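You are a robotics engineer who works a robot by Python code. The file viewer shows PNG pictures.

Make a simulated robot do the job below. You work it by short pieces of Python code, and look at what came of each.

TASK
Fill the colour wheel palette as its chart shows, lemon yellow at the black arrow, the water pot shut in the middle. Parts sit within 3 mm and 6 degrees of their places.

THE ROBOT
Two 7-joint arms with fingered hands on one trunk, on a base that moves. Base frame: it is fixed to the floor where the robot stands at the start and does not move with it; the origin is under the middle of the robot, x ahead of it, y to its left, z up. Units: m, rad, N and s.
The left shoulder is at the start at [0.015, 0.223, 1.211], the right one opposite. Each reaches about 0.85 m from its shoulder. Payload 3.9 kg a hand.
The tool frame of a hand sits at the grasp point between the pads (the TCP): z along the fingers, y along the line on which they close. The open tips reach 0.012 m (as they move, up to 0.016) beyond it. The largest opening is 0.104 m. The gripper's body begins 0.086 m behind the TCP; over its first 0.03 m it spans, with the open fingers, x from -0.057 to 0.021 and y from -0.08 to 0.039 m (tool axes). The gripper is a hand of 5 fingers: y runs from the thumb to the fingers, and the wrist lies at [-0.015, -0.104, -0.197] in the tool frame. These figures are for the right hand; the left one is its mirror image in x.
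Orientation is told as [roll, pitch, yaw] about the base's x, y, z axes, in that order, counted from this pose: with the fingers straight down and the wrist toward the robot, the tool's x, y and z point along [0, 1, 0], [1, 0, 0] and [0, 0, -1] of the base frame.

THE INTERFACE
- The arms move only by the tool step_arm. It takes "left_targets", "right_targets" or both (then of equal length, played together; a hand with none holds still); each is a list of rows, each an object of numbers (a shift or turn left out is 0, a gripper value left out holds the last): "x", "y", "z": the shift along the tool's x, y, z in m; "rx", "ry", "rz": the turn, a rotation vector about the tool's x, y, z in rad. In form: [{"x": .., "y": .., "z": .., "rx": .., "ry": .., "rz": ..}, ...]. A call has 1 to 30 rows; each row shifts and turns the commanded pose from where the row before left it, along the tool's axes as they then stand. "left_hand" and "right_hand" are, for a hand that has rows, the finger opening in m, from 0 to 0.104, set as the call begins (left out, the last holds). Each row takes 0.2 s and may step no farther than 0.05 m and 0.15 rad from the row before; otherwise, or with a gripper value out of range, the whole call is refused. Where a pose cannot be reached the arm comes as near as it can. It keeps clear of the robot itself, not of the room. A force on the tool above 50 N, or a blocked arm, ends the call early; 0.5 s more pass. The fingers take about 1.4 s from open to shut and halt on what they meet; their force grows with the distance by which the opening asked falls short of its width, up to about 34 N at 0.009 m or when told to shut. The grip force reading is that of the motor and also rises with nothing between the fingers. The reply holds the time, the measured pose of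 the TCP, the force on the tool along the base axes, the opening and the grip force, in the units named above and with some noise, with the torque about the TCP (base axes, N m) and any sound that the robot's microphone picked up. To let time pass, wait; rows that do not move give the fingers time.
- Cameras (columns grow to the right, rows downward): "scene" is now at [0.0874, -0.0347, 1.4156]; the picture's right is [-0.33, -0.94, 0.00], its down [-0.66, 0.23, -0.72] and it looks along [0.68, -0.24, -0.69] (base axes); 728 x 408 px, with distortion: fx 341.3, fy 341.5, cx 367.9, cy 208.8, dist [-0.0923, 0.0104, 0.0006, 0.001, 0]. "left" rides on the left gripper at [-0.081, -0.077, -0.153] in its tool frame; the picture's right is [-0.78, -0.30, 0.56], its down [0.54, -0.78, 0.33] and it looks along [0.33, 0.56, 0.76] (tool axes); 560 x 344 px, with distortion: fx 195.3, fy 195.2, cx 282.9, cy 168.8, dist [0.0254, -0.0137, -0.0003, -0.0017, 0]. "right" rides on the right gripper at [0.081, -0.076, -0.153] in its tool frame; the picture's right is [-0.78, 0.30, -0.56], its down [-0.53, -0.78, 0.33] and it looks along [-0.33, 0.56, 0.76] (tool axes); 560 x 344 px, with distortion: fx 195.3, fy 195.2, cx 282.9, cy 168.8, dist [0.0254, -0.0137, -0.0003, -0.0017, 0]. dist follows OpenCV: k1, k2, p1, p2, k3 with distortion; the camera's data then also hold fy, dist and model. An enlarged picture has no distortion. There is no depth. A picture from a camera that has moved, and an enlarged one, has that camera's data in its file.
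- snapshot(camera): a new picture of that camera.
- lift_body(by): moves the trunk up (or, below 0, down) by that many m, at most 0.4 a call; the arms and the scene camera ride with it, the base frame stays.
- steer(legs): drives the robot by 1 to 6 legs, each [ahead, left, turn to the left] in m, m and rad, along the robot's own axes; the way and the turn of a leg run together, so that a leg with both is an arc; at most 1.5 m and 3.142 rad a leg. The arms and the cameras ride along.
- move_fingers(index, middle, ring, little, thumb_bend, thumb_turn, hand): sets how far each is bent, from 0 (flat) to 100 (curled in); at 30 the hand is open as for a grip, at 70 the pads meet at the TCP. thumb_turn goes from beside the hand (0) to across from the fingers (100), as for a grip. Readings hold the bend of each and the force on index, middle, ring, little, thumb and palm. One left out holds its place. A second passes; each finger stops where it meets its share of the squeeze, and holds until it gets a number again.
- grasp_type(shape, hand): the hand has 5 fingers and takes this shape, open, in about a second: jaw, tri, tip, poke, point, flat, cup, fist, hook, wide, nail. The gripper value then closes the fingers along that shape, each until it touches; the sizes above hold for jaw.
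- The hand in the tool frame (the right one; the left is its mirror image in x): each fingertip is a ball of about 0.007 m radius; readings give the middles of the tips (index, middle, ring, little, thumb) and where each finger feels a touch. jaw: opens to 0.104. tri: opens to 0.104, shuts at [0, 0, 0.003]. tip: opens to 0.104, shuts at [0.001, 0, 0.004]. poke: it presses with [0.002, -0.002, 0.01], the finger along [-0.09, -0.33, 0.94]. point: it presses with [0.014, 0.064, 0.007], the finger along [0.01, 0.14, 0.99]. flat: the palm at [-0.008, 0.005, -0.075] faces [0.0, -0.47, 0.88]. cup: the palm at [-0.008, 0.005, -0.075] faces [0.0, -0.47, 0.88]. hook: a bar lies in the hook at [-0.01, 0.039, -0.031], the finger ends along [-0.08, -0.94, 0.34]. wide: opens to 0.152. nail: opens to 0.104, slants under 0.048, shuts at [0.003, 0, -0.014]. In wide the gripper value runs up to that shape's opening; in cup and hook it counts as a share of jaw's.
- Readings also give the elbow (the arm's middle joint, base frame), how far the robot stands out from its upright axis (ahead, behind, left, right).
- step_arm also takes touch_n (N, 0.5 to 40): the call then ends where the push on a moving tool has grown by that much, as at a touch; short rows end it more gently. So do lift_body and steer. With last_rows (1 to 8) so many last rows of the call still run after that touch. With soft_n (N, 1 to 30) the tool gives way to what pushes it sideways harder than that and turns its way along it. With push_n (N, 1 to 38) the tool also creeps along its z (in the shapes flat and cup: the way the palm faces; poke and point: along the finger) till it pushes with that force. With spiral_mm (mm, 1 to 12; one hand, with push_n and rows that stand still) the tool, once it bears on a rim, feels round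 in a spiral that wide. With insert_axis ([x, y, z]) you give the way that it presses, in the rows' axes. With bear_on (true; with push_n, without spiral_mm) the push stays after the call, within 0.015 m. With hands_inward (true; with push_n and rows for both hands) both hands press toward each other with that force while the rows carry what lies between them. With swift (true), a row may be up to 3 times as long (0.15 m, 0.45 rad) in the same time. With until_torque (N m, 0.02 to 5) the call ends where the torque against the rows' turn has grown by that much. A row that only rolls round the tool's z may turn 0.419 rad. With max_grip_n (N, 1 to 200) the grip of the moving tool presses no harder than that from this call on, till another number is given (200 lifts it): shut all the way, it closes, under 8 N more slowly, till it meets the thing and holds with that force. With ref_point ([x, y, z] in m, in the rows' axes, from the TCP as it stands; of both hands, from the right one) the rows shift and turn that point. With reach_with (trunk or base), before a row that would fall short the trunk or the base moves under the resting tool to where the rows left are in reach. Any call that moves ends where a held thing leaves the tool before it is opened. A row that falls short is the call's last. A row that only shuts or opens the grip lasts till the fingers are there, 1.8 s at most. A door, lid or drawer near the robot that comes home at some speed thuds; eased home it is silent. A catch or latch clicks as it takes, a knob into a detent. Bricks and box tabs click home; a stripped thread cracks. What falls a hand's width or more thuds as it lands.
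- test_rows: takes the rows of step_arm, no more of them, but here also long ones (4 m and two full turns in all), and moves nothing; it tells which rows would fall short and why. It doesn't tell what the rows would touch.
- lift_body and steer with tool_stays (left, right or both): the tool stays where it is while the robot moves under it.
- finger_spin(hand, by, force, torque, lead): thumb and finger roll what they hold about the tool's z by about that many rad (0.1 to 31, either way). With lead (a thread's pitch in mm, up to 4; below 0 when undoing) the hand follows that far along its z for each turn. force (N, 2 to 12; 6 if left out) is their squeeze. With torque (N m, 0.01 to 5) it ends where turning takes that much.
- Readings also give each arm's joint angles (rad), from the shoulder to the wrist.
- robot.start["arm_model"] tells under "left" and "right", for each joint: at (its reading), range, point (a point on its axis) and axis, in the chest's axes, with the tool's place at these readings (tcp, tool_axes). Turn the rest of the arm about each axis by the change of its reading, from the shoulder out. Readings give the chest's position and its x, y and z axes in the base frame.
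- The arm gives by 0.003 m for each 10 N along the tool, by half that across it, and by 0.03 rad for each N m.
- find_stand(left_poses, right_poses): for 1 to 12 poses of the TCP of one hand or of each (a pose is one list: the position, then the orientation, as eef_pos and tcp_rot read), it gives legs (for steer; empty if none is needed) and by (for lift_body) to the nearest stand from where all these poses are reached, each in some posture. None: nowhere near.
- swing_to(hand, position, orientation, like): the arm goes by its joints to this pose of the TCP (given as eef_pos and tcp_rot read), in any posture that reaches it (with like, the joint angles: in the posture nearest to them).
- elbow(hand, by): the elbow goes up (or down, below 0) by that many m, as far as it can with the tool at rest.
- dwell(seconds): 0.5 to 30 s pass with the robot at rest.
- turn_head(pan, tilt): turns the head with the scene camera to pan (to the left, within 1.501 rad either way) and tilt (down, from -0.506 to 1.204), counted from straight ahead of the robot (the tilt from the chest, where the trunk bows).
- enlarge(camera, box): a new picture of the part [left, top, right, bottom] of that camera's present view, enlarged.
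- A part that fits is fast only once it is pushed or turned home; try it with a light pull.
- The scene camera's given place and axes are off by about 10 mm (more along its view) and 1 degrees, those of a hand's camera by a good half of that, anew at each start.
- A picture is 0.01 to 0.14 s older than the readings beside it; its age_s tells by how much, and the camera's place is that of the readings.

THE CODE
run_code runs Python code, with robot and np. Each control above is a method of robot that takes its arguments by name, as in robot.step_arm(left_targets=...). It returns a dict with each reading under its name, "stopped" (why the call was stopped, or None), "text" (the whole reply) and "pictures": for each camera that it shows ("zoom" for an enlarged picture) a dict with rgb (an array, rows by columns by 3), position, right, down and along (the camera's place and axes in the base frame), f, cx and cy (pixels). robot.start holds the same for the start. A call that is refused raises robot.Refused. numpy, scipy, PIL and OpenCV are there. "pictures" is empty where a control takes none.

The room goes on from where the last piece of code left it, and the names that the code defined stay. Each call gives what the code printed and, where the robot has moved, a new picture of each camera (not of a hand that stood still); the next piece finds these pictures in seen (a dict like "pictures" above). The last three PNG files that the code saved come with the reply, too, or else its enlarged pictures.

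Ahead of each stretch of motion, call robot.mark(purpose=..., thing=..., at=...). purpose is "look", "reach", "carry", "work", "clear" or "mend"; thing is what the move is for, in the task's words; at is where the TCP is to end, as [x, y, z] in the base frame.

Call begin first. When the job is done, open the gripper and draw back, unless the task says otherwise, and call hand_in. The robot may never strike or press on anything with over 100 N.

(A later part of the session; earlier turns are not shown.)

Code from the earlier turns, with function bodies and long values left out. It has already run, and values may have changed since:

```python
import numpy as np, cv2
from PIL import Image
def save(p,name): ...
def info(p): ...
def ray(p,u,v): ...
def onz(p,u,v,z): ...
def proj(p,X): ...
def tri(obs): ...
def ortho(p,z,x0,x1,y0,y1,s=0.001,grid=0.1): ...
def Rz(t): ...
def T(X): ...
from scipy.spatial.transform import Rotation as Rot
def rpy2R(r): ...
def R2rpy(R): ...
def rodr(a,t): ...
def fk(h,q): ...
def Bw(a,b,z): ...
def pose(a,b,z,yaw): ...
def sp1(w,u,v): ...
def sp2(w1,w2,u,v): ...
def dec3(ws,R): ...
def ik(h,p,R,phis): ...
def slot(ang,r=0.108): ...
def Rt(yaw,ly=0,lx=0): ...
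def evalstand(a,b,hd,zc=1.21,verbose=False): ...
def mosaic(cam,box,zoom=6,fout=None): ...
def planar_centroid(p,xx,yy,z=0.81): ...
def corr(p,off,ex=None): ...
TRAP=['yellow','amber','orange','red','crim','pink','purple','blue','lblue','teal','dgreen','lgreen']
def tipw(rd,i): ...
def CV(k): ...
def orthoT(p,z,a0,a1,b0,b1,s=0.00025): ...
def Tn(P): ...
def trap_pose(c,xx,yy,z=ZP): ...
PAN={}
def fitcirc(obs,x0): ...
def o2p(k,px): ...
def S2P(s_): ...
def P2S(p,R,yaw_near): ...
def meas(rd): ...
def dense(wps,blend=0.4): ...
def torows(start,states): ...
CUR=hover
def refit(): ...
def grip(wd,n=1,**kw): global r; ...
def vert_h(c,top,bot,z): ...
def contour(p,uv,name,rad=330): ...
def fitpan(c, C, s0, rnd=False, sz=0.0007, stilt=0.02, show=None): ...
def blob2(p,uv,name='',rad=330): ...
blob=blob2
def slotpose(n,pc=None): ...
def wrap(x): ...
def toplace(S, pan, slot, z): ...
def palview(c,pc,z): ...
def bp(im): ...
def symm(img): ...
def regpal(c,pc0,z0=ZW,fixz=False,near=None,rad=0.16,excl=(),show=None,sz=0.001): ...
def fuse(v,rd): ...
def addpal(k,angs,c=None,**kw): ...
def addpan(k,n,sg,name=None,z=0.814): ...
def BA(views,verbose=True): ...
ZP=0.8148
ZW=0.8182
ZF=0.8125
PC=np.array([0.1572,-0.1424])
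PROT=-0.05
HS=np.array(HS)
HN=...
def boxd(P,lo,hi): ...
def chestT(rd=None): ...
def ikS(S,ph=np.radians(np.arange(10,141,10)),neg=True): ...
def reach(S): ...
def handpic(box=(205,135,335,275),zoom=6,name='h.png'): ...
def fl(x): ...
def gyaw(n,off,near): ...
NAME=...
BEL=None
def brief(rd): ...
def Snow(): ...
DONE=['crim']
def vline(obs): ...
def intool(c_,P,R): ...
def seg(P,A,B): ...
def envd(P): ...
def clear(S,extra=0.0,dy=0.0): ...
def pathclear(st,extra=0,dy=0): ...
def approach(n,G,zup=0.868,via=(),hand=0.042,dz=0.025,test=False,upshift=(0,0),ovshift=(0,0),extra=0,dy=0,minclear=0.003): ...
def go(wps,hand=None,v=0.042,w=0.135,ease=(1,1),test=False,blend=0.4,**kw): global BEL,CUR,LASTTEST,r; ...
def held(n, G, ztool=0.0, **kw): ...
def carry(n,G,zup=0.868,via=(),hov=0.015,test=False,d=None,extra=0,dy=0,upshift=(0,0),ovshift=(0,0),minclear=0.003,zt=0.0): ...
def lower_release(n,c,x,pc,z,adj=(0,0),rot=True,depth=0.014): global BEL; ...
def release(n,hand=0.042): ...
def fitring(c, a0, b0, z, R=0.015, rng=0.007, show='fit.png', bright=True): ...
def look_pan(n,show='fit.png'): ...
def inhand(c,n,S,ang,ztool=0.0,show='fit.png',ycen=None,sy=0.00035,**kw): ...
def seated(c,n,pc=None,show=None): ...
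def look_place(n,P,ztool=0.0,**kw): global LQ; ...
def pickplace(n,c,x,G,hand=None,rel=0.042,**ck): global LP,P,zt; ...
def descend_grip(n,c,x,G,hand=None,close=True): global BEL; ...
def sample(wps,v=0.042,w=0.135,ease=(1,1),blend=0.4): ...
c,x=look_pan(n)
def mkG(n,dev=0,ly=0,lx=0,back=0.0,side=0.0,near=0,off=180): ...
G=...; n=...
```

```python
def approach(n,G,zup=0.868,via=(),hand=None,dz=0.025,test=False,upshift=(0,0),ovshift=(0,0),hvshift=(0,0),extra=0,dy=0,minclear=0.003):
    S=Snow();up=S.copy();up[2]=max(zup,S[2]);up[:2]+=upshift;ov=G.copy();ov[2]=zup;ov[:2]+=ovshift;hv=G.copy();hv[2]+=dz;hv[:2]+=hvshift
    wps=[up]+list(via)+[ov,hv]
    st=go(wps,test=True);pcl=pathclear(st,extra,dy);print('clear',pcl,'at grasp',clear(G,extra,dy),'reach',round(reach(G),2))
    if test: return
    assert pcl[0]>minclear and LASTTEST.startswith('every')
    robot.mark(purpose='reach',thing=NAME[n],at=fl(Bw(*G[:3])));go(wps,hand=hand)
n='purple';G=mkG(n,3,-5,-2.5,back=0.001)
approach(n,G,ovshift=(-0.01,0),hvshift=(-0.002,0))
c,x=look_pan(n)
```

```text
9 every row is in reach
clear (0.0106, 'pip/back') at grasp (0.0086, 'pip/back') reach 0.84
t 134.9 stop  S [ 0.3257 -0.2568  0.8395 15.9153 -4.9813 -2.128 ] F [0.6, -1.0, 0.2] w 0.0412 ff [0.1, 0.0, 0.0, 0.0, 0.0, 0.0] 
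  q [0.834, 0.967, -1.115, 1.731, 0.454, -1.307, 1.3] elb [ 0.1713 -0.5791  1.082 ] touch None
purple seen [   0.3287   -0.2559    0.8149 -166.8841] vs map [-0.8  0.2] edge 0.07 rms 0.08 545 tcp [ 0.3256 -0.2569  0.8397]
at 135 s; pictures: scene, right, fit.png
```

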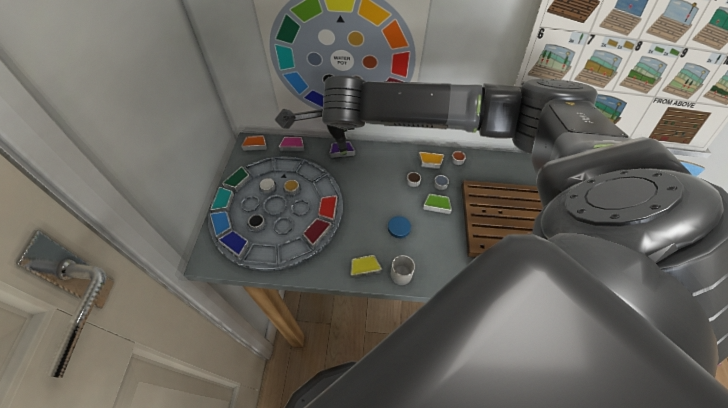

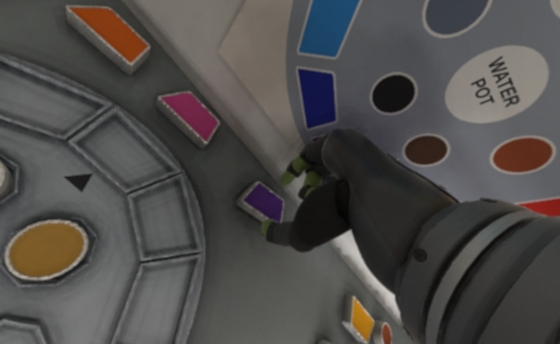

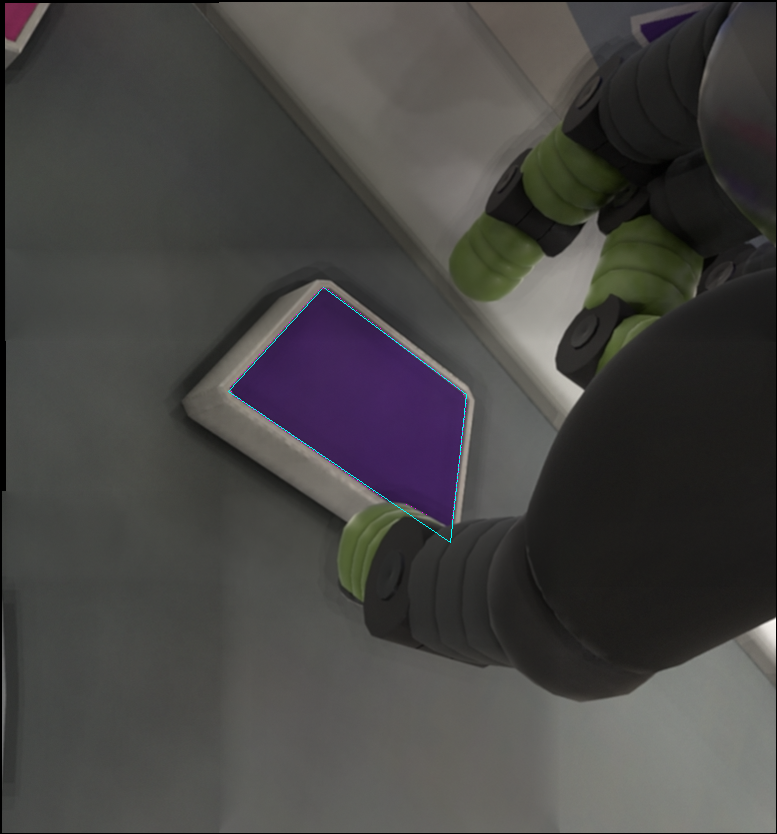

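```python
print(pickplace(n,c,x,G,upshift=(-0.006,0),zup=0.866))
```

```text
t 136.6 stop  S [ 0.3282 -0.2559  0.8172 16.3081 -5.0932 -2.8186] F [-0.1, -0.7, 1.0] w 0.0412 ff [0.0, 0.0, 0.0, 0.1, 0.0, 0.0] 
  q [0.799, 0.942, -1.127, 1.682, 0.405, -1.253, 1.316] elb [ 0.1657 -0.5772  1.0696] touch None
t 137.8 stop  S [ 0.3272 -0.256   0.8166 16.3081 -5.0932 -2.8186] F [-0.1, -0.4, 0.3] w 0.0299 ff [4.4, 0.0, 0.0, 0.0, 4.5, 0.1] 
  q [0.798, 0.941, -1.127, 1.681, 0.403, -1.251, 1.316] elb [ 0.167  -0.5759  1.0704] touch [[0.0005, 0.0171, 0.0031], None, None, None, [0.0003, -0.0154, 0.003]]
pan [   0.3278   -0.2557    0.8161 -166.8986] tilt [-0.    -0.006] edge 0.11 rms 0.04 363 in tool mm [-0.5  0.7  0.1] ycen 0.7 k 0.1
11 every row is in reach
clear (0.0103, 'pip/back') place [ 0.0485 -0.1418  0.827   2.9645 -5.     -2.5   ] (0.0239, 'cam/handle')
t 140.6 stop  S [ 0.047  -0.1394  0.8426  2.8245 -4.8082 -2.5299] F [0.6, -0.1, 0.3] w 0.0299 ff [5.1, 0.0, 0.0, 0.0, 5.0, 0.0] 
  q [1.22, 0.312, -1.756, 1.887, 0.7, -1.953, 2.292] elb [ 0.145  -0.3536  1.0904] touch [[0.001, 0.0164, 0.0032], None, None, None, [0.0, -0.0153, 0.0029]]
palette [ 0.1572 -0.1424  0.0678] 0.8179 0.558 35893
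pan [  0.0475  -0.1394   0.8416 179.9435] tilt [-0.014 -0.018] edge 0.11 rms 0.05 369 in tool mm [0.  0.5 0.5] ycen 0.5 k 0.5
offset mm [ 1.8 -3.1] deg 0.12
t 143.0 stop  S [ 0.0489 -0.1433  0.828   2.934  -5.0374 -2.4733] F [1.6, 1.1, -0.1] w 0.0303 ff [5.2, 0.1, 0.0, 0.0, 5.6, 0.0] 
  q [1.279, 0.295, -1.869, 1.866, 0.752, -1.869, 2.361] elb [ 0.1463 -0.3472  1.1082] touch [[0.0006, 0.0157, 0.0029], None, None, None, [0.0004, -0.0161, 0.0029]]
short of seat mm 1.0
t 144.6 stop  S [ 0.0479 -0.1436  0.8268  2.9161 -5.2086 -2.589 ] F [-0.1, -0.2, -0.9] w 0.0424 ff [0.0, 0.0, 0.1, 0.0, 0.1, 0.0] 
  q [1.278, 0.295, -1.871, 1.866, 0.752, -1.869, 2.361] elb [ 0.1474 -0.3436  1.109 ] touch None
palette [ 0.1575 -0.1422  0.0251] 0.8181 0.53 36750
purple radial/tang mm [0.1 0.4] deg -0.3 z 0.8267 tilt [ 0.002 -0.015] edge 0.28 rms 0.05 525
True
at 145 s; pictures: scene, right, fit0.png, fit.png, h.png
```

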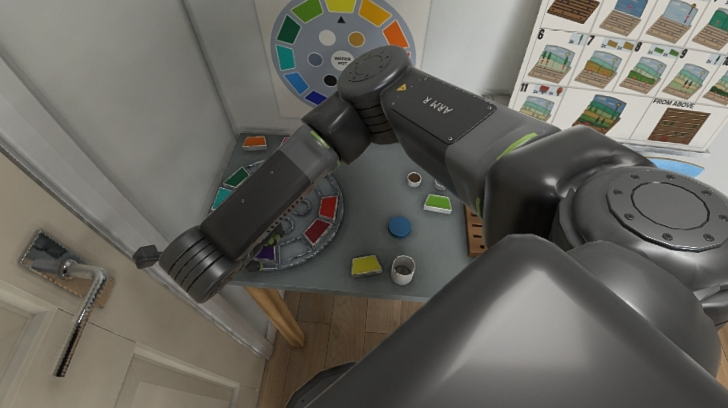

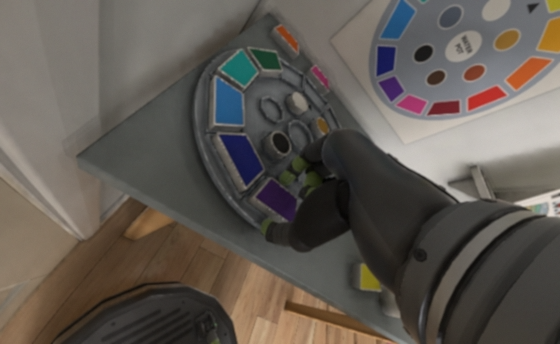

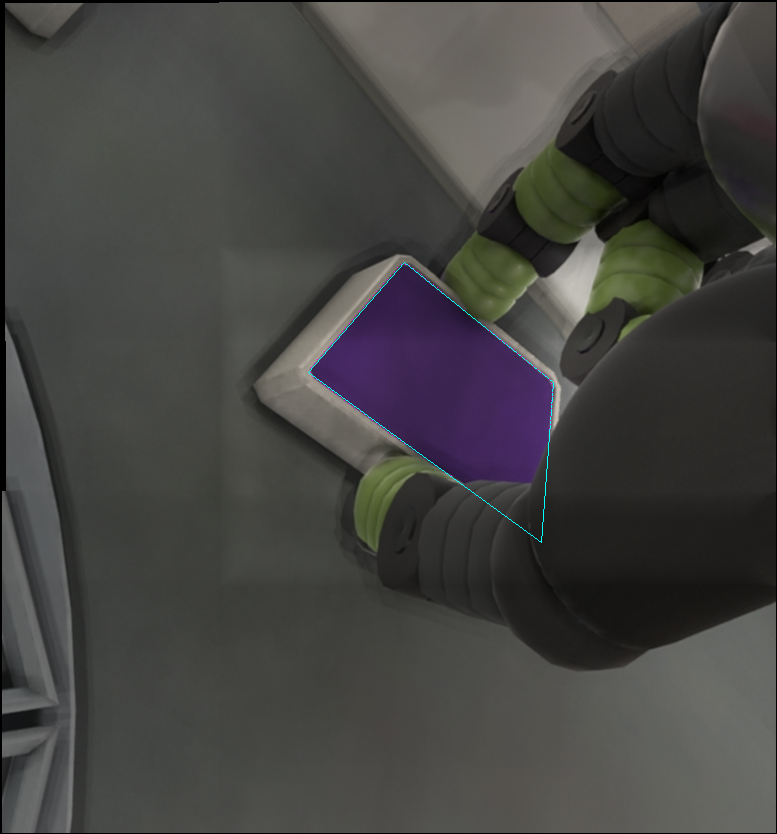

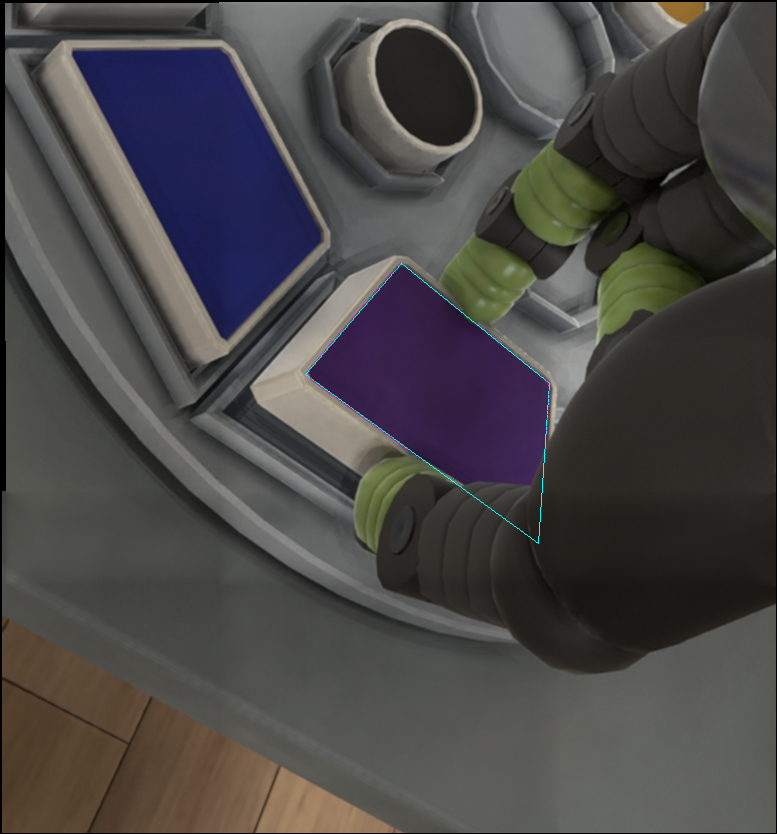

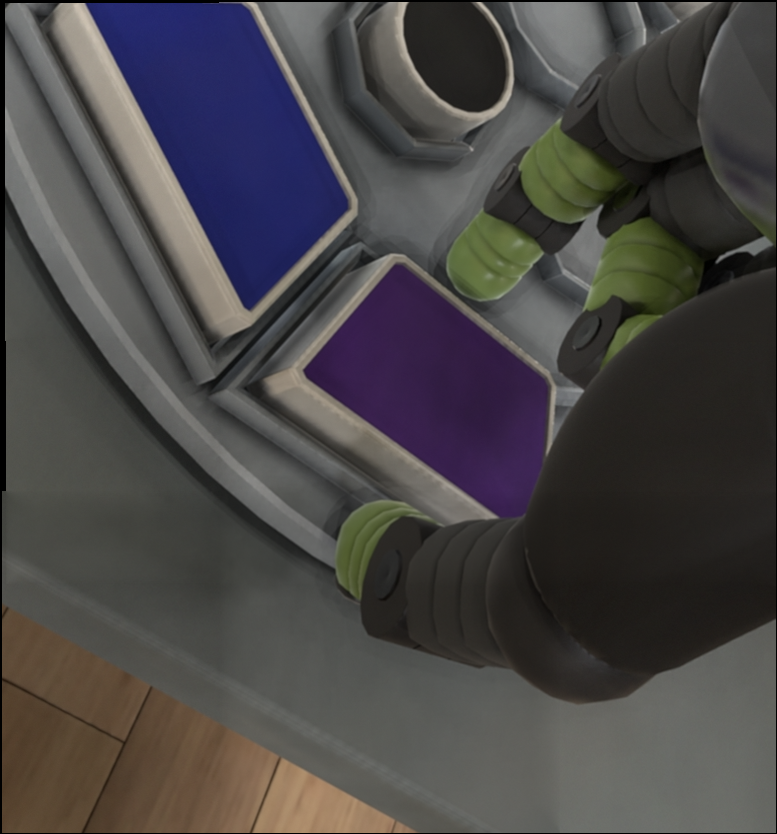

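```python
n='pink';YA=0.0135
G=mkG(n,5,-6,-2,back=YA+0.001);print(G,clear(G,-0.0015,0.013))
approach(n,G,ovshift=(-0.01,0),hvshift=(-0.003,0))
r=robot.move_fingers(index=44,thumb_bend=65,hand='right');brief(r);print(r['right_fingertips'],r['right_bend'],r['right_shape'])
c,x=look_pan(n)
```

```text
[ 0.322  -0.141   0.8158  9.5379 -6.     -2.    ] (0.0073, 'pip/back')
10 every row is in reach
clear (0.016, 'pip/back') at grasp (0.013, 'pip/back') reach 0.77
t 147.7 stop  S [ 0.3183 -0.1406  0.8398  9.4719 -5.8404 -2.0734] F [0.3, 0.6, -0.4] w 0.0426 ff [0.0, 0.0, 0.1, 0.0, 0.1, 0.0] 
  q [1.489, 0.592, -1.977, 1.396, 0.819, -1.21, 1.716] elb [ 0.1955 -0.4258  1.1761] touch None
t 149.0 stop  S [ 0.3184 -0.1404  0.84    9.4719 -5.8404 -2.0734] F [0.3, -0.3, 0.5] w 0.0397 ff [0.0, 0.0, 0.0, 0.0, 0.0, 0.0] 
  q [1.489, 0.59, -1.977, 1.396, 0.819, -1.211, 1.716] elb [ 0.1955 -0.4258  1.1761] touch None
[[0.005, 0.0407, 0.0036], [-0.0087, -0.0024, -0.0469], [-0.024, -0.0076, -0.055], [-0.0355, -0.0076, -0.0612], [0.0023, -0.0138, 0.0029]] [44.0, 93.0, 95.0, 97.0, 66.0, 100.0] fingers
pink seen [   0.3351   -0.1386    0.8149 -175.5691] vs map [-1.4  0.3] edge 0.1 rms 0.06 464 tcp [ 0.3188 -0.1412  0.8401]
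at 149 s; pictures: scene, right, fit.png
```

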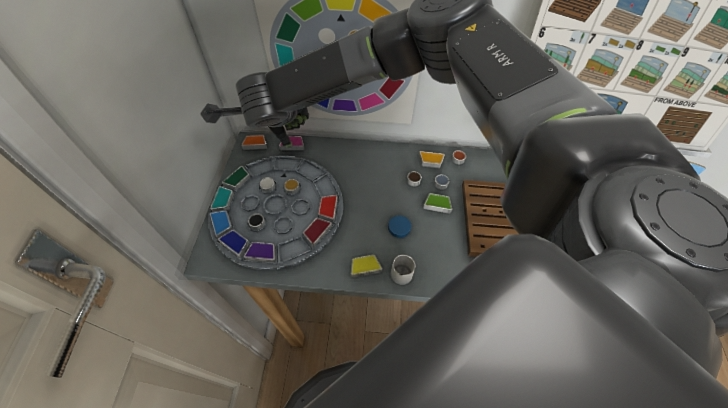

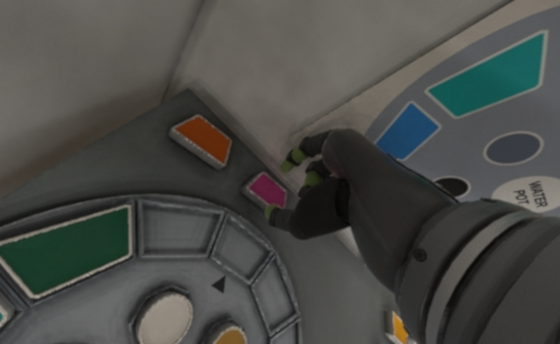

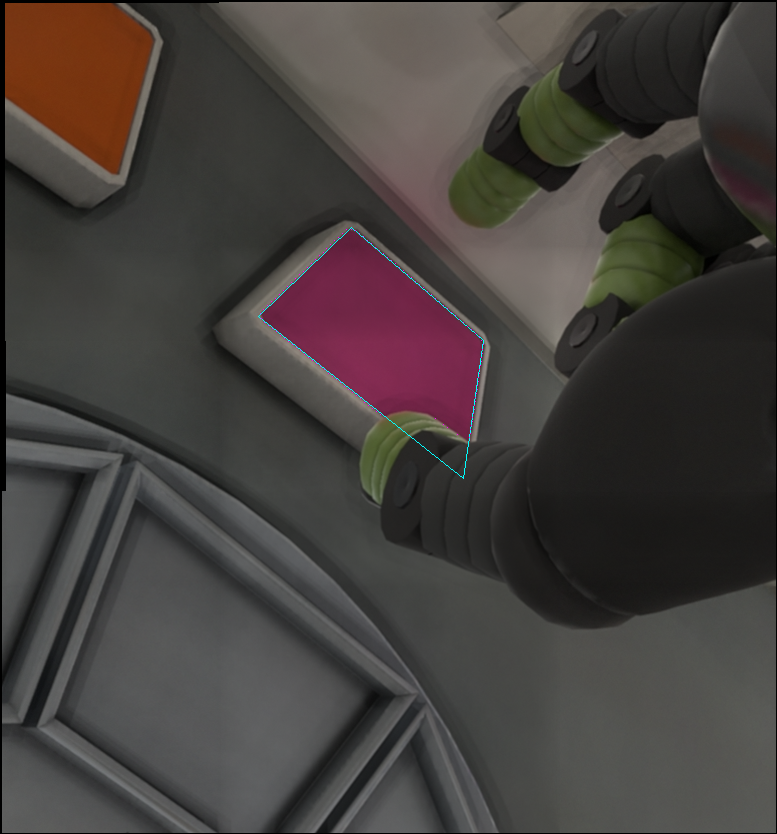

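```python
G=mkG(n,2.5,-6,-2,back=0.0147,side=-0.0036);print(G,clear(G,-0.0015,0.013))
G=descend_grip(n,c,x,G,close=False)
if G is not None and max(r['right_finger forces'])<0.6:
    r=robot.move_fingers(index=56,thumb_bend=77,hand='right');brief(r);print(r['right_fingertips'],r['right_bend'],r['right_gripper_force'])
    zt=held(n,G,seed=[0.011,0.015,0])
```

```text
[ 0.3222 -0.1439  0.8158  7.0379 -6.     -2.    ] (0.0065, 'pip/back')
t 150.9 stop  S [ 0.3221 -0.1435  0.8156  7.0219 -5.7835 -1.958 ] F [-0.5, -0.4, 0.2] w 0.0398 ff [0.3, 0.0, 0.0, 0.0, 0.0, 0.0] 
  q [1.431, 0.562, -1.972, 1.328, 0.799, -1.196, 1.751] elb [ 0.1921 -0.4181  1.1551] touch [[0.0057, 0.0535, -0.0108], None, None, None, None]
t 151.9 stop  S [ 0.3221 -0.1433  0.8158  7.0613 -5.9549 -2.0738] F [0.2, 0.4, 0.1] w 0.0279 ff [4.3, 0.1, 0.1, 0.1, 4.3, 0.1] 
  q [1.433, 0.562, -1.972, 1.328, 0.799, -1.196, 1.751] elb [ 0.1927 -0.417   1.1598] touch [[0.0064, 0.034, 0.0045], None, None, None, [0.0016, 0.0015, 0.0022]]
[[0.0082, 0.0389, 0.0034], [-0.0087, -0.0024, -0.0469], [-0.024, -0.0076, -0.055], [-0.0355, -0.0076, -0.0612], [0.001, -0.0047, 0.002]] [46.0, 93.0, 95.0, 97.0, 73.0, 100.0] 4.0
pan [   0.3388   -0.1375    0.816  -169.1212] tilt [ 0.023 -0.03 ] edge -0.13 rms 0.07 313 in tool mm [ 3.5 17.5  0.5] ycen 17.5 k 0.2
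at 152 s; pictures: scene, right, fit.png
```

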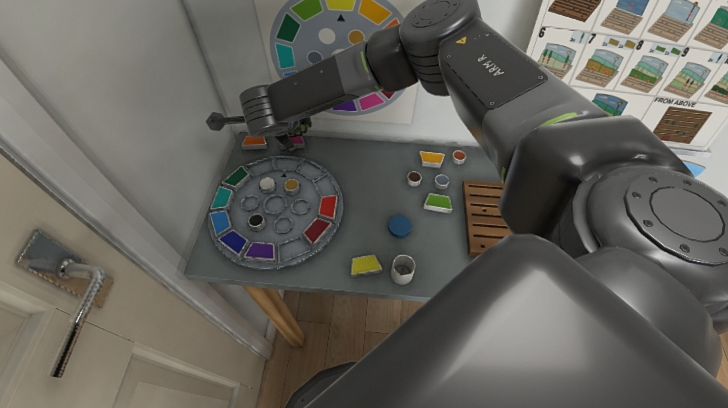

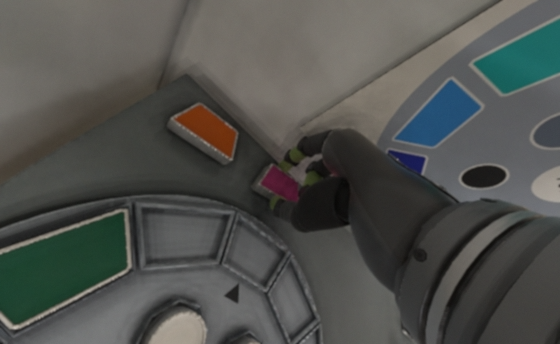

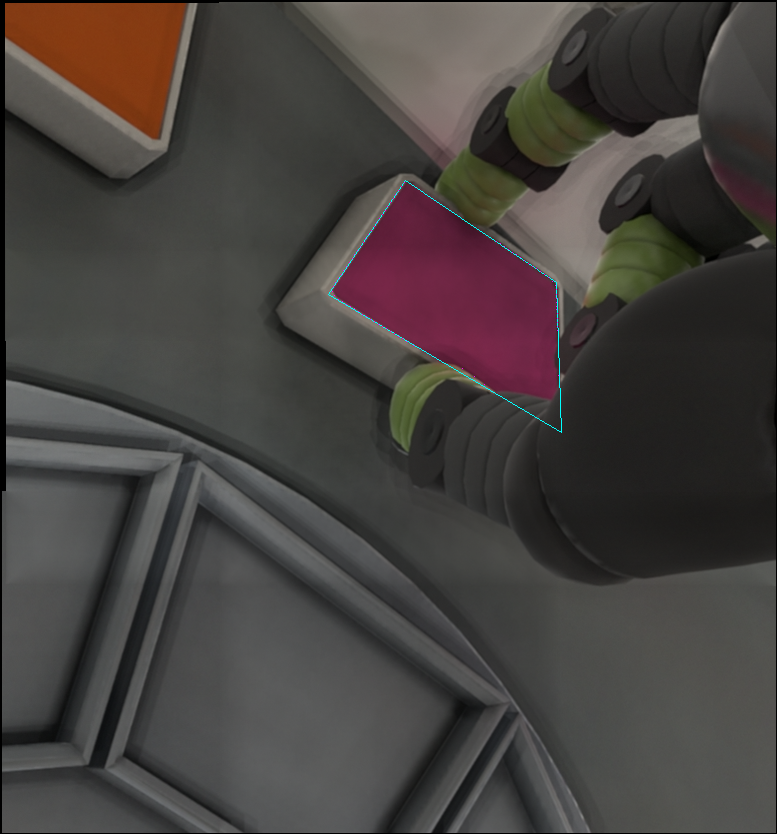

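```python
def look_place(n,P,ztool=0.0,**kw):
    global LQ
    c=handpic(name=None);cw=handpic((100,0,420,344),3,name=None)
    pc,z,q,N=regpal(cw,np.r_[PC,PROT],z0=ZW,excl=DONE+[n]);print('palette',pc,round(z,4),q,N)
    # cross-check by the seated pans in view
    ds=[]
    for m_ in DONE:
        sp=slotpose(m_,pc);uv=proj(cw,Bw(*sp[:2],ZF+0.014+z-ZW))[0];h_,w_=cw['rgb'].shape[:2]
        if not(60<uv[0]<w_-60 and 60<uv[1]<h_-60) or np.linalg.norm(sp[:2]-P[:2])>0.13 or m_ not in TRAP: continue
        try:
            col=np.median(cw['rgb'][int(uv[1])-3:int(uv[1])+4,int(uv[0])-3:int(uv[0])+4].reshape(-1,3),0)
            if col.max()-col.min()<0.35*col.max(): continue
            xx,rms,NN=fitpan(cw,contour(cw,uv,m_),[*sp[:2],ZF+0.014+z-ZW,sp[2]],sz=1e-4,stilt=0.003)
            if rms<0.00025 and NN>120: ds.append((m_,((xx[:2]-sp[:2])*1e3).round(1)))
        except Exception: pass
    print('  seated vs palette',ds)
    x=inhand(c,n,None,slotpose(n)[2],ztool,**kw);sp=slotpose(n,pc);off=sp[:2]-x[:2];da=wrap(sp[2]-x[3]) if n in TRAP else 0
    print('offset mm',(off*1e3).round(1),'deg',round(da,2))
    LQ=q>0.45 and N>6000 and np.linalg.norm(pc[:2]-PC)<0.004 and abs(z-ZW)<0.0022 and np.linalg.norm(off)<0.008 and abs(da)<4 and abs(pc[2]-PROT)<0.6
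    return c,x,pc,z
P=carry(n,G,zt=zt,upshift=(-0.012,0),zup=0.866,extra=-0.006,dy=0.017)
LP=look_place(n,P,ztool=zt,seed=[0.011,0.018,0]);print(r['right_fingertips'],LQ)
```

```text
11 every row is in reach
clear (0.0094, 'pip/back') place [ 0.0496 -0.2071  0.8272 26.002  -6.     -2.    ] (0.1003, 'cam/handle')
t 155.2 stop  S [ 0.0494 -0.2079  0.8428 26.0789 -5.7846 -1.6125] F [0.1, 0.4, -0.9] w 0.028 ff [4.5, 0.0, 0.0, 0.0, 4.6, 0.0] 
  q [1.426, 0.506, -2.08, 2.238, 0.581, -1.702, 2.204] elb [ 0.1873 -0.4011  1.1526] touch [[0.0067, 0.0334, 0.0043], None, None, None, [0.0013, 0.0029, 0.0019]]
palette [ 0.157  -0.1431 -0.0246] 0.8175 0.576 34695
  seated vs palette [('blue', array([0.2, 0.9])), ('purple', array([ 0.2, -0.3]))]
pan [   0.032    -0.1446    0.9174 -113.6741] tilt [-0.589 -0.195] edge 0.54 rms 0.07 176 in tool mm [ 55.8  14.9 -79.9] ycen 18.1 k 57.6
offset mm [ 31.6 -52.4] deg -36.35
[[0.0082, 0.0389, 0.0034], [-0.0087, -0.0024, -0.0469], [-0.024, -0.0076, -0.055], [-0.0355, -0.0076, -0.0612], [0.0005, -0.0035, 0.0005]] False
at 155 s; pictures: scene, right, fit.png
```

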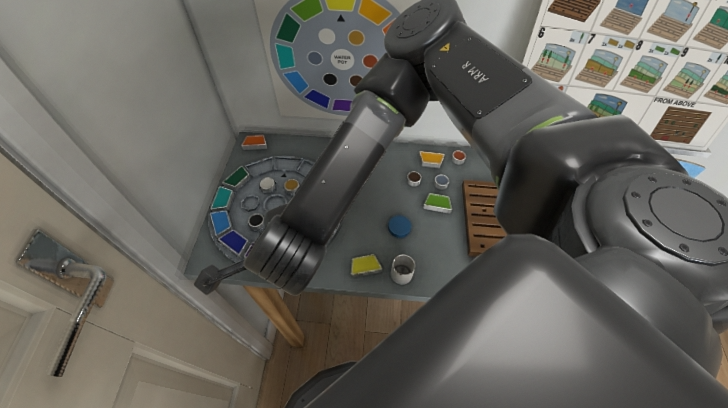

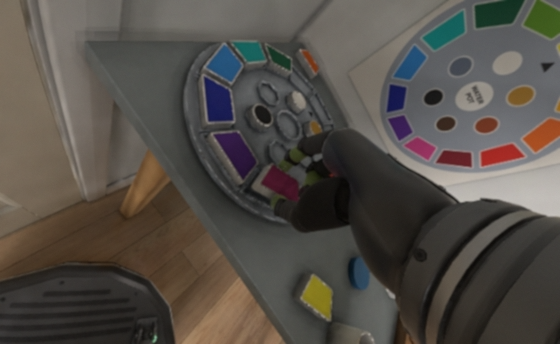

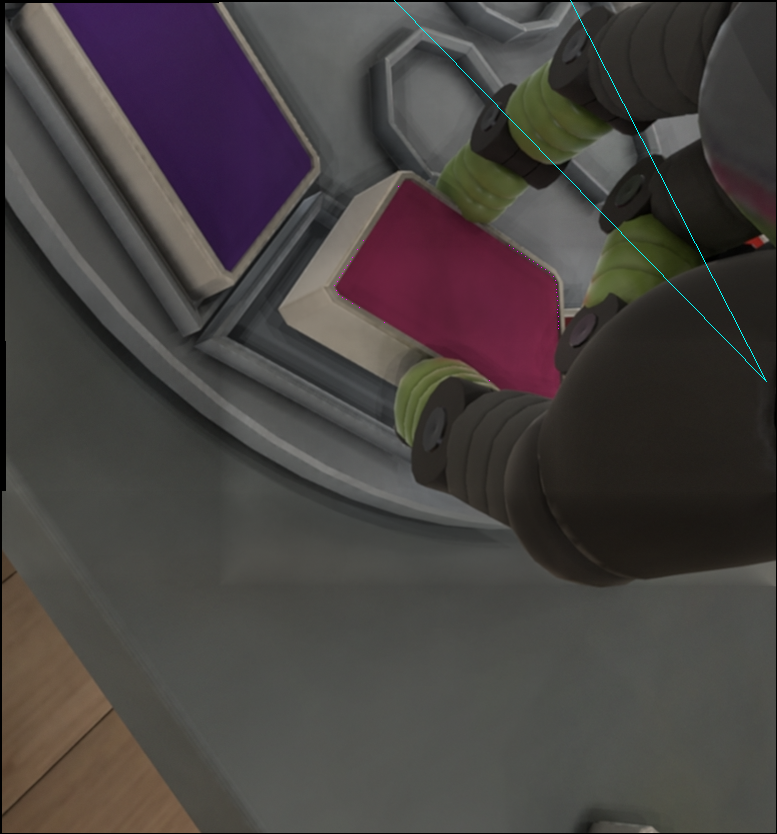

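```python
def contour(p,uv,name,rad=330):
    xx,yy=blob(p,uv,name,rad);m=np.zeros(p['rgb'].shape[:2],np.uint8);m[yy,xx]=1
    cs,_=cv2.findContours(m,cv2.RETR_EXTERNAL,cv2.CHAIN_APPROX_NONE);C=max(cs,key=len)[:,0].astype(float)
    t=np.roll(C,-4,0)-np.roll(C,4,0);t/=np.linalg.norm(t,axis=1)[:,None]+1e-9;n=np.stack([t[:,1],-t[:,0]],1)
    if ((C-C.mean(0))*n).sum()<0:n=-n
    k=max(2.5,0.0008*p['f']/np.linalg.norm(onz(p,*uv,0.82)-p['position']))
    Q=np.clip(np.round(C+n*k).astype(int),0,np.array(m.shape[::-1])-1);col=p['rgb'][Q[:,1],Q[:,0]].astype(float)
    thr=max(58,0.62*np.percentile(col.min(1),85))
    ok=(col.min(1)>thr)&(col.max(1)-col.min(1)<0.33*col.max(1))
    return (C+0.5*n)[ok]
LP=look_place(n,P,ztool=zt,seed=[0.011,0.018,0]);print(LQ)
```

```text
palette [ 0.1571 -0.1431 -0.0238] 0.8175 0.577 34477
  seated vs palette [('blue', array([0.2, 0.9])), ('purple', array([ 0.2, -0.4]))]
pan [   0.0633   -0.196     0.8437 -149.3431] tilt [ 0.017 -0.046] edge -0.06 rms 0.1 411 in tool mm [ 3.6 18.2 -0.4] ycen 18.1 k -0.7
offset mm [ 0.3 -1. ] deg -0.68
True
at 155 s; pictures: fit.png
```

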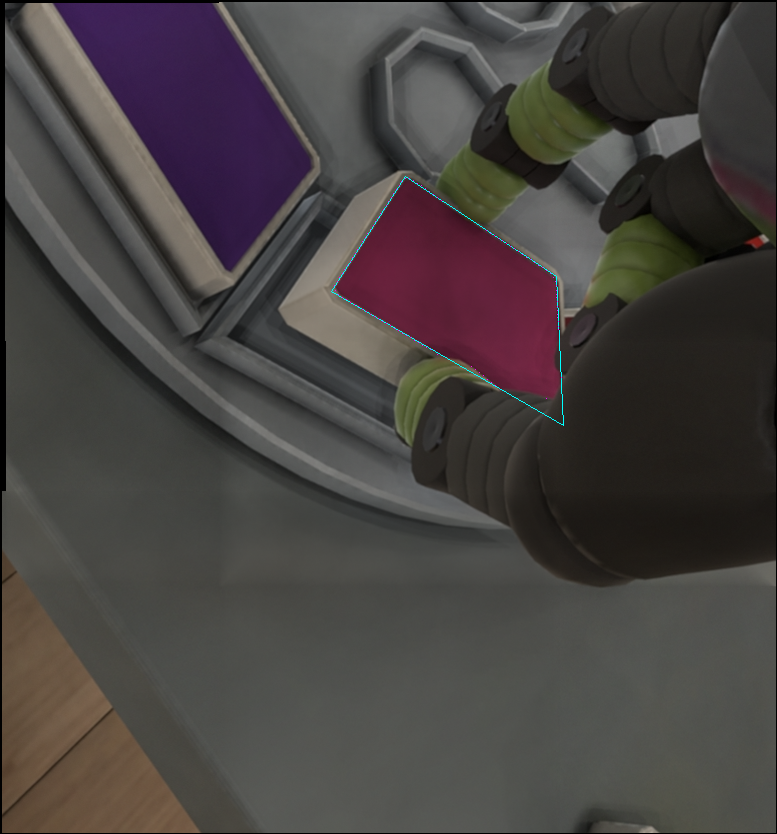

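```python
def release2(n,index,thumb):
    global r
    robot.mark(purpose='clear',thing=NAME[n],at=fl(Bw(BEL[0],BEL[1],0.868)))
    r=robot.move_fingers(index=index,thumb_bend=thumb,hand='right');brief(r);print(r['right_fingertips'],r['right_bend'])
    c=handpic();cw=handpic((100,0,420,344),3,name=None);pc,z,q,N=regpal(cw,np.r_[PC,PROT],z0=ZW,excl=DONE+[n]);print('palette',pc,round(z,4),q,N)
    c['position']=c['position']+np.array([0,0,ZW-z]);seated(c,n,pc);DONE.append(n)
sh=lower_release(n,*LP,adj=(0.0003,0.0002))
if sh<0.0045: release2(n,42,65)
```

```text
t 156.8 stop stopped in row 5 (right hand): the force on the tool changed by as muc S [ 0.051  -0.2067  0.8323 25.2477 -5.7837 -1.9004] F [-0.7, 0.5, 0.1] w 0.0278 ff [4.2, 0.0, 0.0, 0.1, 4.4, 0.1] 
  q [1.396, 0.499, -2.087, 2.213, 0.555, -1.702, 2.217] elb [ 0.1863 -0.3996  1.1427] touch [[0.0071, 0.0336, 0.0045], None, None, None, [0.0018, 0.0026, 0.0013]]
short of seat mm 6.7
at 157 s; pictures: scene, right
```

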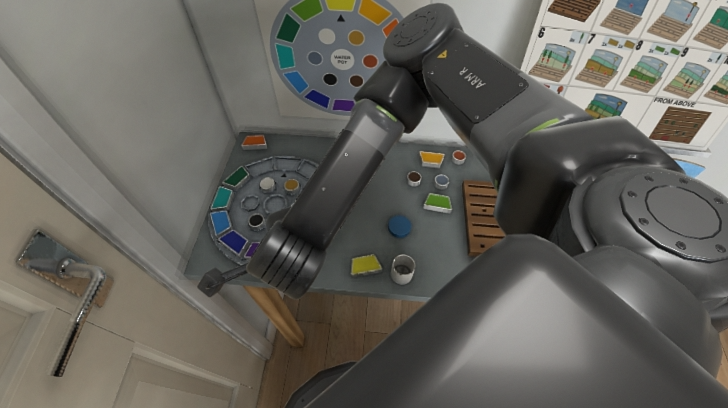

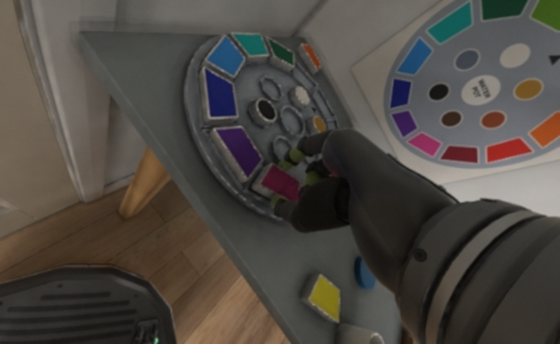

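```python
LP=look_place(n,P,ztool=zt,seed=[0.011,0.018,0]);print(LQ,r['right_fingertips'])
```

```text
palette [ 0.1573 -0.1417  0.0143] 0.8179 0.564 35365
  seated vs palette [('blue', array([0.3, 0.8])), ('purple', array([ 0.3, -0.4]))]
pan [   0.0645   -0.1952    0.8335 -149.1751] tilt [ 0.024 -0.022] edge 0.1 rms 0.1 418 in tool mm [ 4.1 18.3 -1.2] ycen 18.1 k -1.6
offset mm [-0.6 -0.4] deg -0.81
True [[0.0082, 0.0389, 0.0034], [-0.0087, -0.0024, -0.0469], [-0.024, -0.0076, -0.055], [-0.0355, -0.0076, -0.0612], [0.0005, -0.0035, 0.0005]]
at 157 s; pictures: fit.png
```

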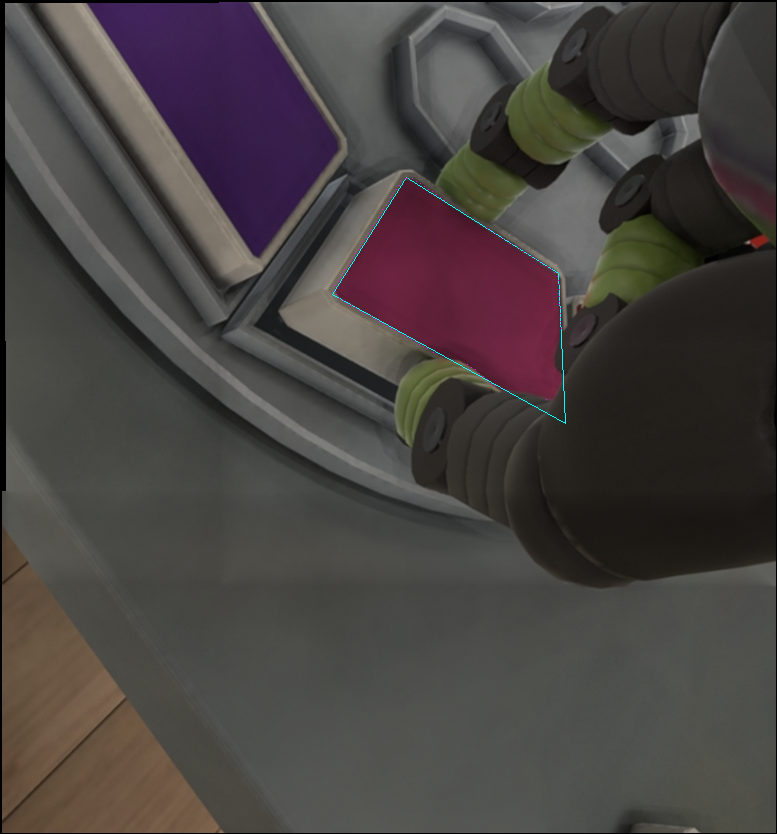

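```python
c,x,pc,z=LP
OUT=np.array([[0.016,0.0289],[0.016,-0.0289],[-0.016,-0.0203],[-0.016,0.0203]]);RID=np.array([[0.0188,0.0325],[0.0188,-0.0325],[-0.0188,-0.0224],[-0.0188,0.0224]])
def overlay(c,x,pc,z,n,name='ov.png',crop=(150,100,650,480),k=2.4):
    im=cv2.resize(np.clip(c['rgb'][crop[1]:crop[3],crop[0]:crop[2]]*1.7,0,255).astype(np.uint8),None,fx=k,fy=k,interpolation=cv2.INTER_CUBIC)
    R=Rz(np.radians(x[3]))@Rot.from_rotvec([x[4],x[5],0]).as_matrix();sp=slotpose(n,pc)
    for pts,col in (([x[:3]+R@np.r_[q,0] for q in OUT],(0,255,255)),([x[:3]+R@np.r_[q,-0.014] for q in OUT],(255,255,0)),([np.r_[sp[:2],z]+Rz(np.radians(sp[2]))@np.r_[q,0] for q in RID],(255,0,0))):
        uv=(proj(c,[Bw(*q) for q in pts])-np.array(crop[:2])+0.5)*k-0.5;cv2.polylines(im,[uv.round().astype(np.int32)],True,col,1)
    Image.fromarray(im).save(name)
overlay(c,x,pc,z,n)
```

```text
at 157 s; pictures: ov.png
```

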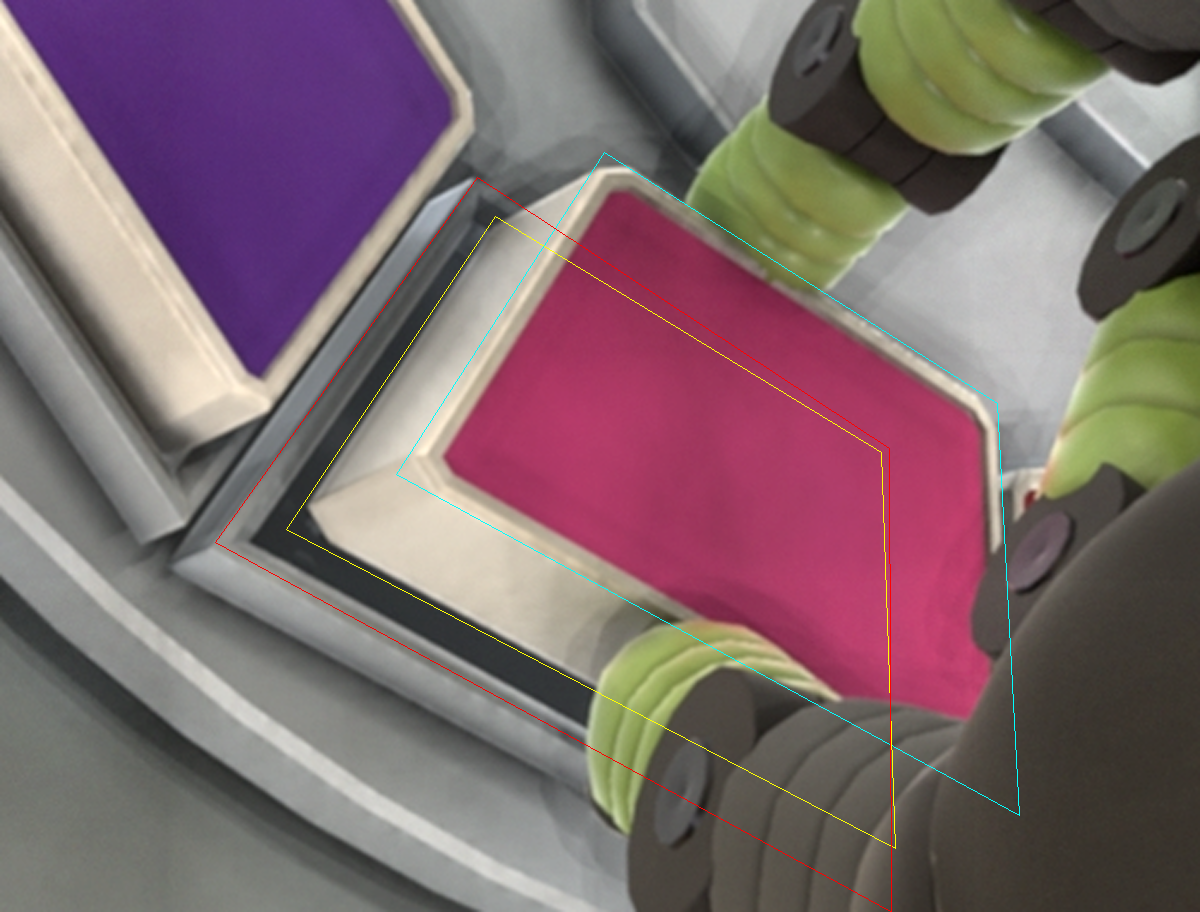

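```python
def lower_release(n,c,x,pc,z,adj=(0,0),rot=True,depth=0.014,tn=2.5):
    global BEL
    t=T(c['tcp']);sp=slotpose(n,pc);S=P2S(c['tcp'],c['R'],CUR[3])
    tg=toplace(S,[x[0],x[1],x[3] if n in TRAP and rot else sp[2]],sp,0)
    tg[2]=t[2]+(z-ZW+ZF+depth-x[2])+0.0005;tg[:2]+=adj
    sh=np.r_[PC-pc[:2],ZW-z];BEL=t+sh;tg[:3]+=sh
    a1=tg.copy();a1[2]=min(tg[2]+0.011,BEL[2]-0.0015)
    go([a1,tg],v=0.005,touch_n=tn,blend=0.25);short=P2S(*meas(r),CUR[3])[2]+sh[2]-tg[2];print('short of seat mm',round(short*1e3,1))
    return short
sh=lower_release(n,*LP,adj=(0.0001,0.0002))
if sh<0.0035: release2(n,42,65)
```

```text
t 158.0 stop stopped in row 3 (right hand): the force on the tool changed by as muc S [ 0.0491 -0.2062  0.8311 24.774  -5.7259 -2.073 ] F [-0.9, -0.2, 1.2] w 0.0278 ff [4.1, 0.1, 0.0, 0.0, 4.8, 0.0] 
  q [1.389, 0.496, -2.082, 2.208, 0.555, -1.71, 2.222] elb [ 0.1835 -0.399   1.1394] touch [[0.0068, 0.0343, 0.0039], None, None, None, [0.0005, 0.0035, 0.0012]]
short of seat mm 5.8
at 158 s; pictures: scene
```

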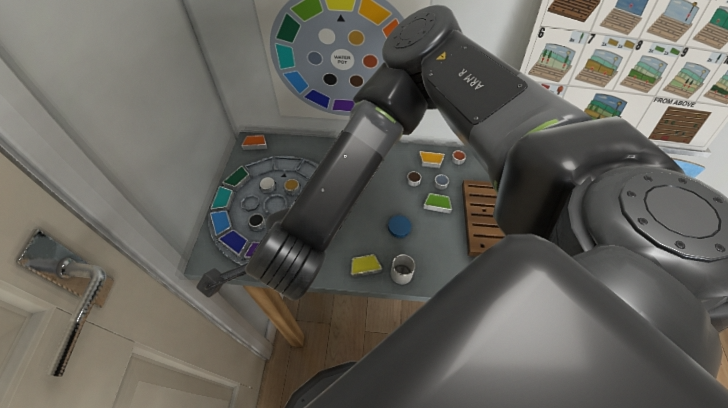

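```python
xo=LP[1].copy()
LP=look_place(n,P,ztool=0.0,seed=[0.011,0.018,0],ycen=0.0189);c,x,pc,z=LP;overlay(c,x,pc,z,n)
cc=handpic(name=None);uv=proj(cc,Bw(*x[:3]))[0];C=contour(cc,uv-np.array([30,10]),n);t=T(cc['tcp'])
for st_ in (0.04,0.2):
    print(fitpan(cc,C,[*x[:2],x[2],-150],sz=0.003,stilt=st_))
print(r['right_torque'],r['right_ft_force'],r['right_fingertips'])
```

```text
palette [ 0.1573 -0.1425 -0.097 ] 0.8166 0.549 36055
  seated vs palette [('blue', array([0.3, 0.9])), ('purple', array([ 0.4, -0.4]))]
pan [   0.0387   -0.1537    0.9012 -121.777 ] tilt [-0.623 -0.144] edge 0.38 rms 0.03 416 in tool mm [ 44.7  15.3 -74.6] ycen 18.9 k 61.6
offset mm [ 25.  -42.6] deg -28.32
Traceback (most recent call last):
  File "code78", line 4, in <module>
    cc=handpic(name=None);uv=proj(cc,Bw(*x[:3]))[0];C=contour(cc,uv-np.array([30,10]),n);t=T(cc['tcp'])
                                                      ~~~~~~~^^^^^^^^^^^^^^^^^^^^^^^^^^^
  File "code73", line 3, in contour
    xx,yy=blob(p,uv,name,rad);m=np.zeros(p['rgb'].shape[:2],np.uint8);m[yy,xx]=1
          ~~~~^^^^^^^^^^^^^^^
  File "code28", line 15, in blob2
    m=ndi.binary_opening(m,iterations=2);lab,n=ndi.label(m);assert lab[v-y0,u-x0]>0
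                                                                   ^^^^^^^^^^^^^^^^
AssertionError
at 158 s; pictures: fit.png, ov.png
```

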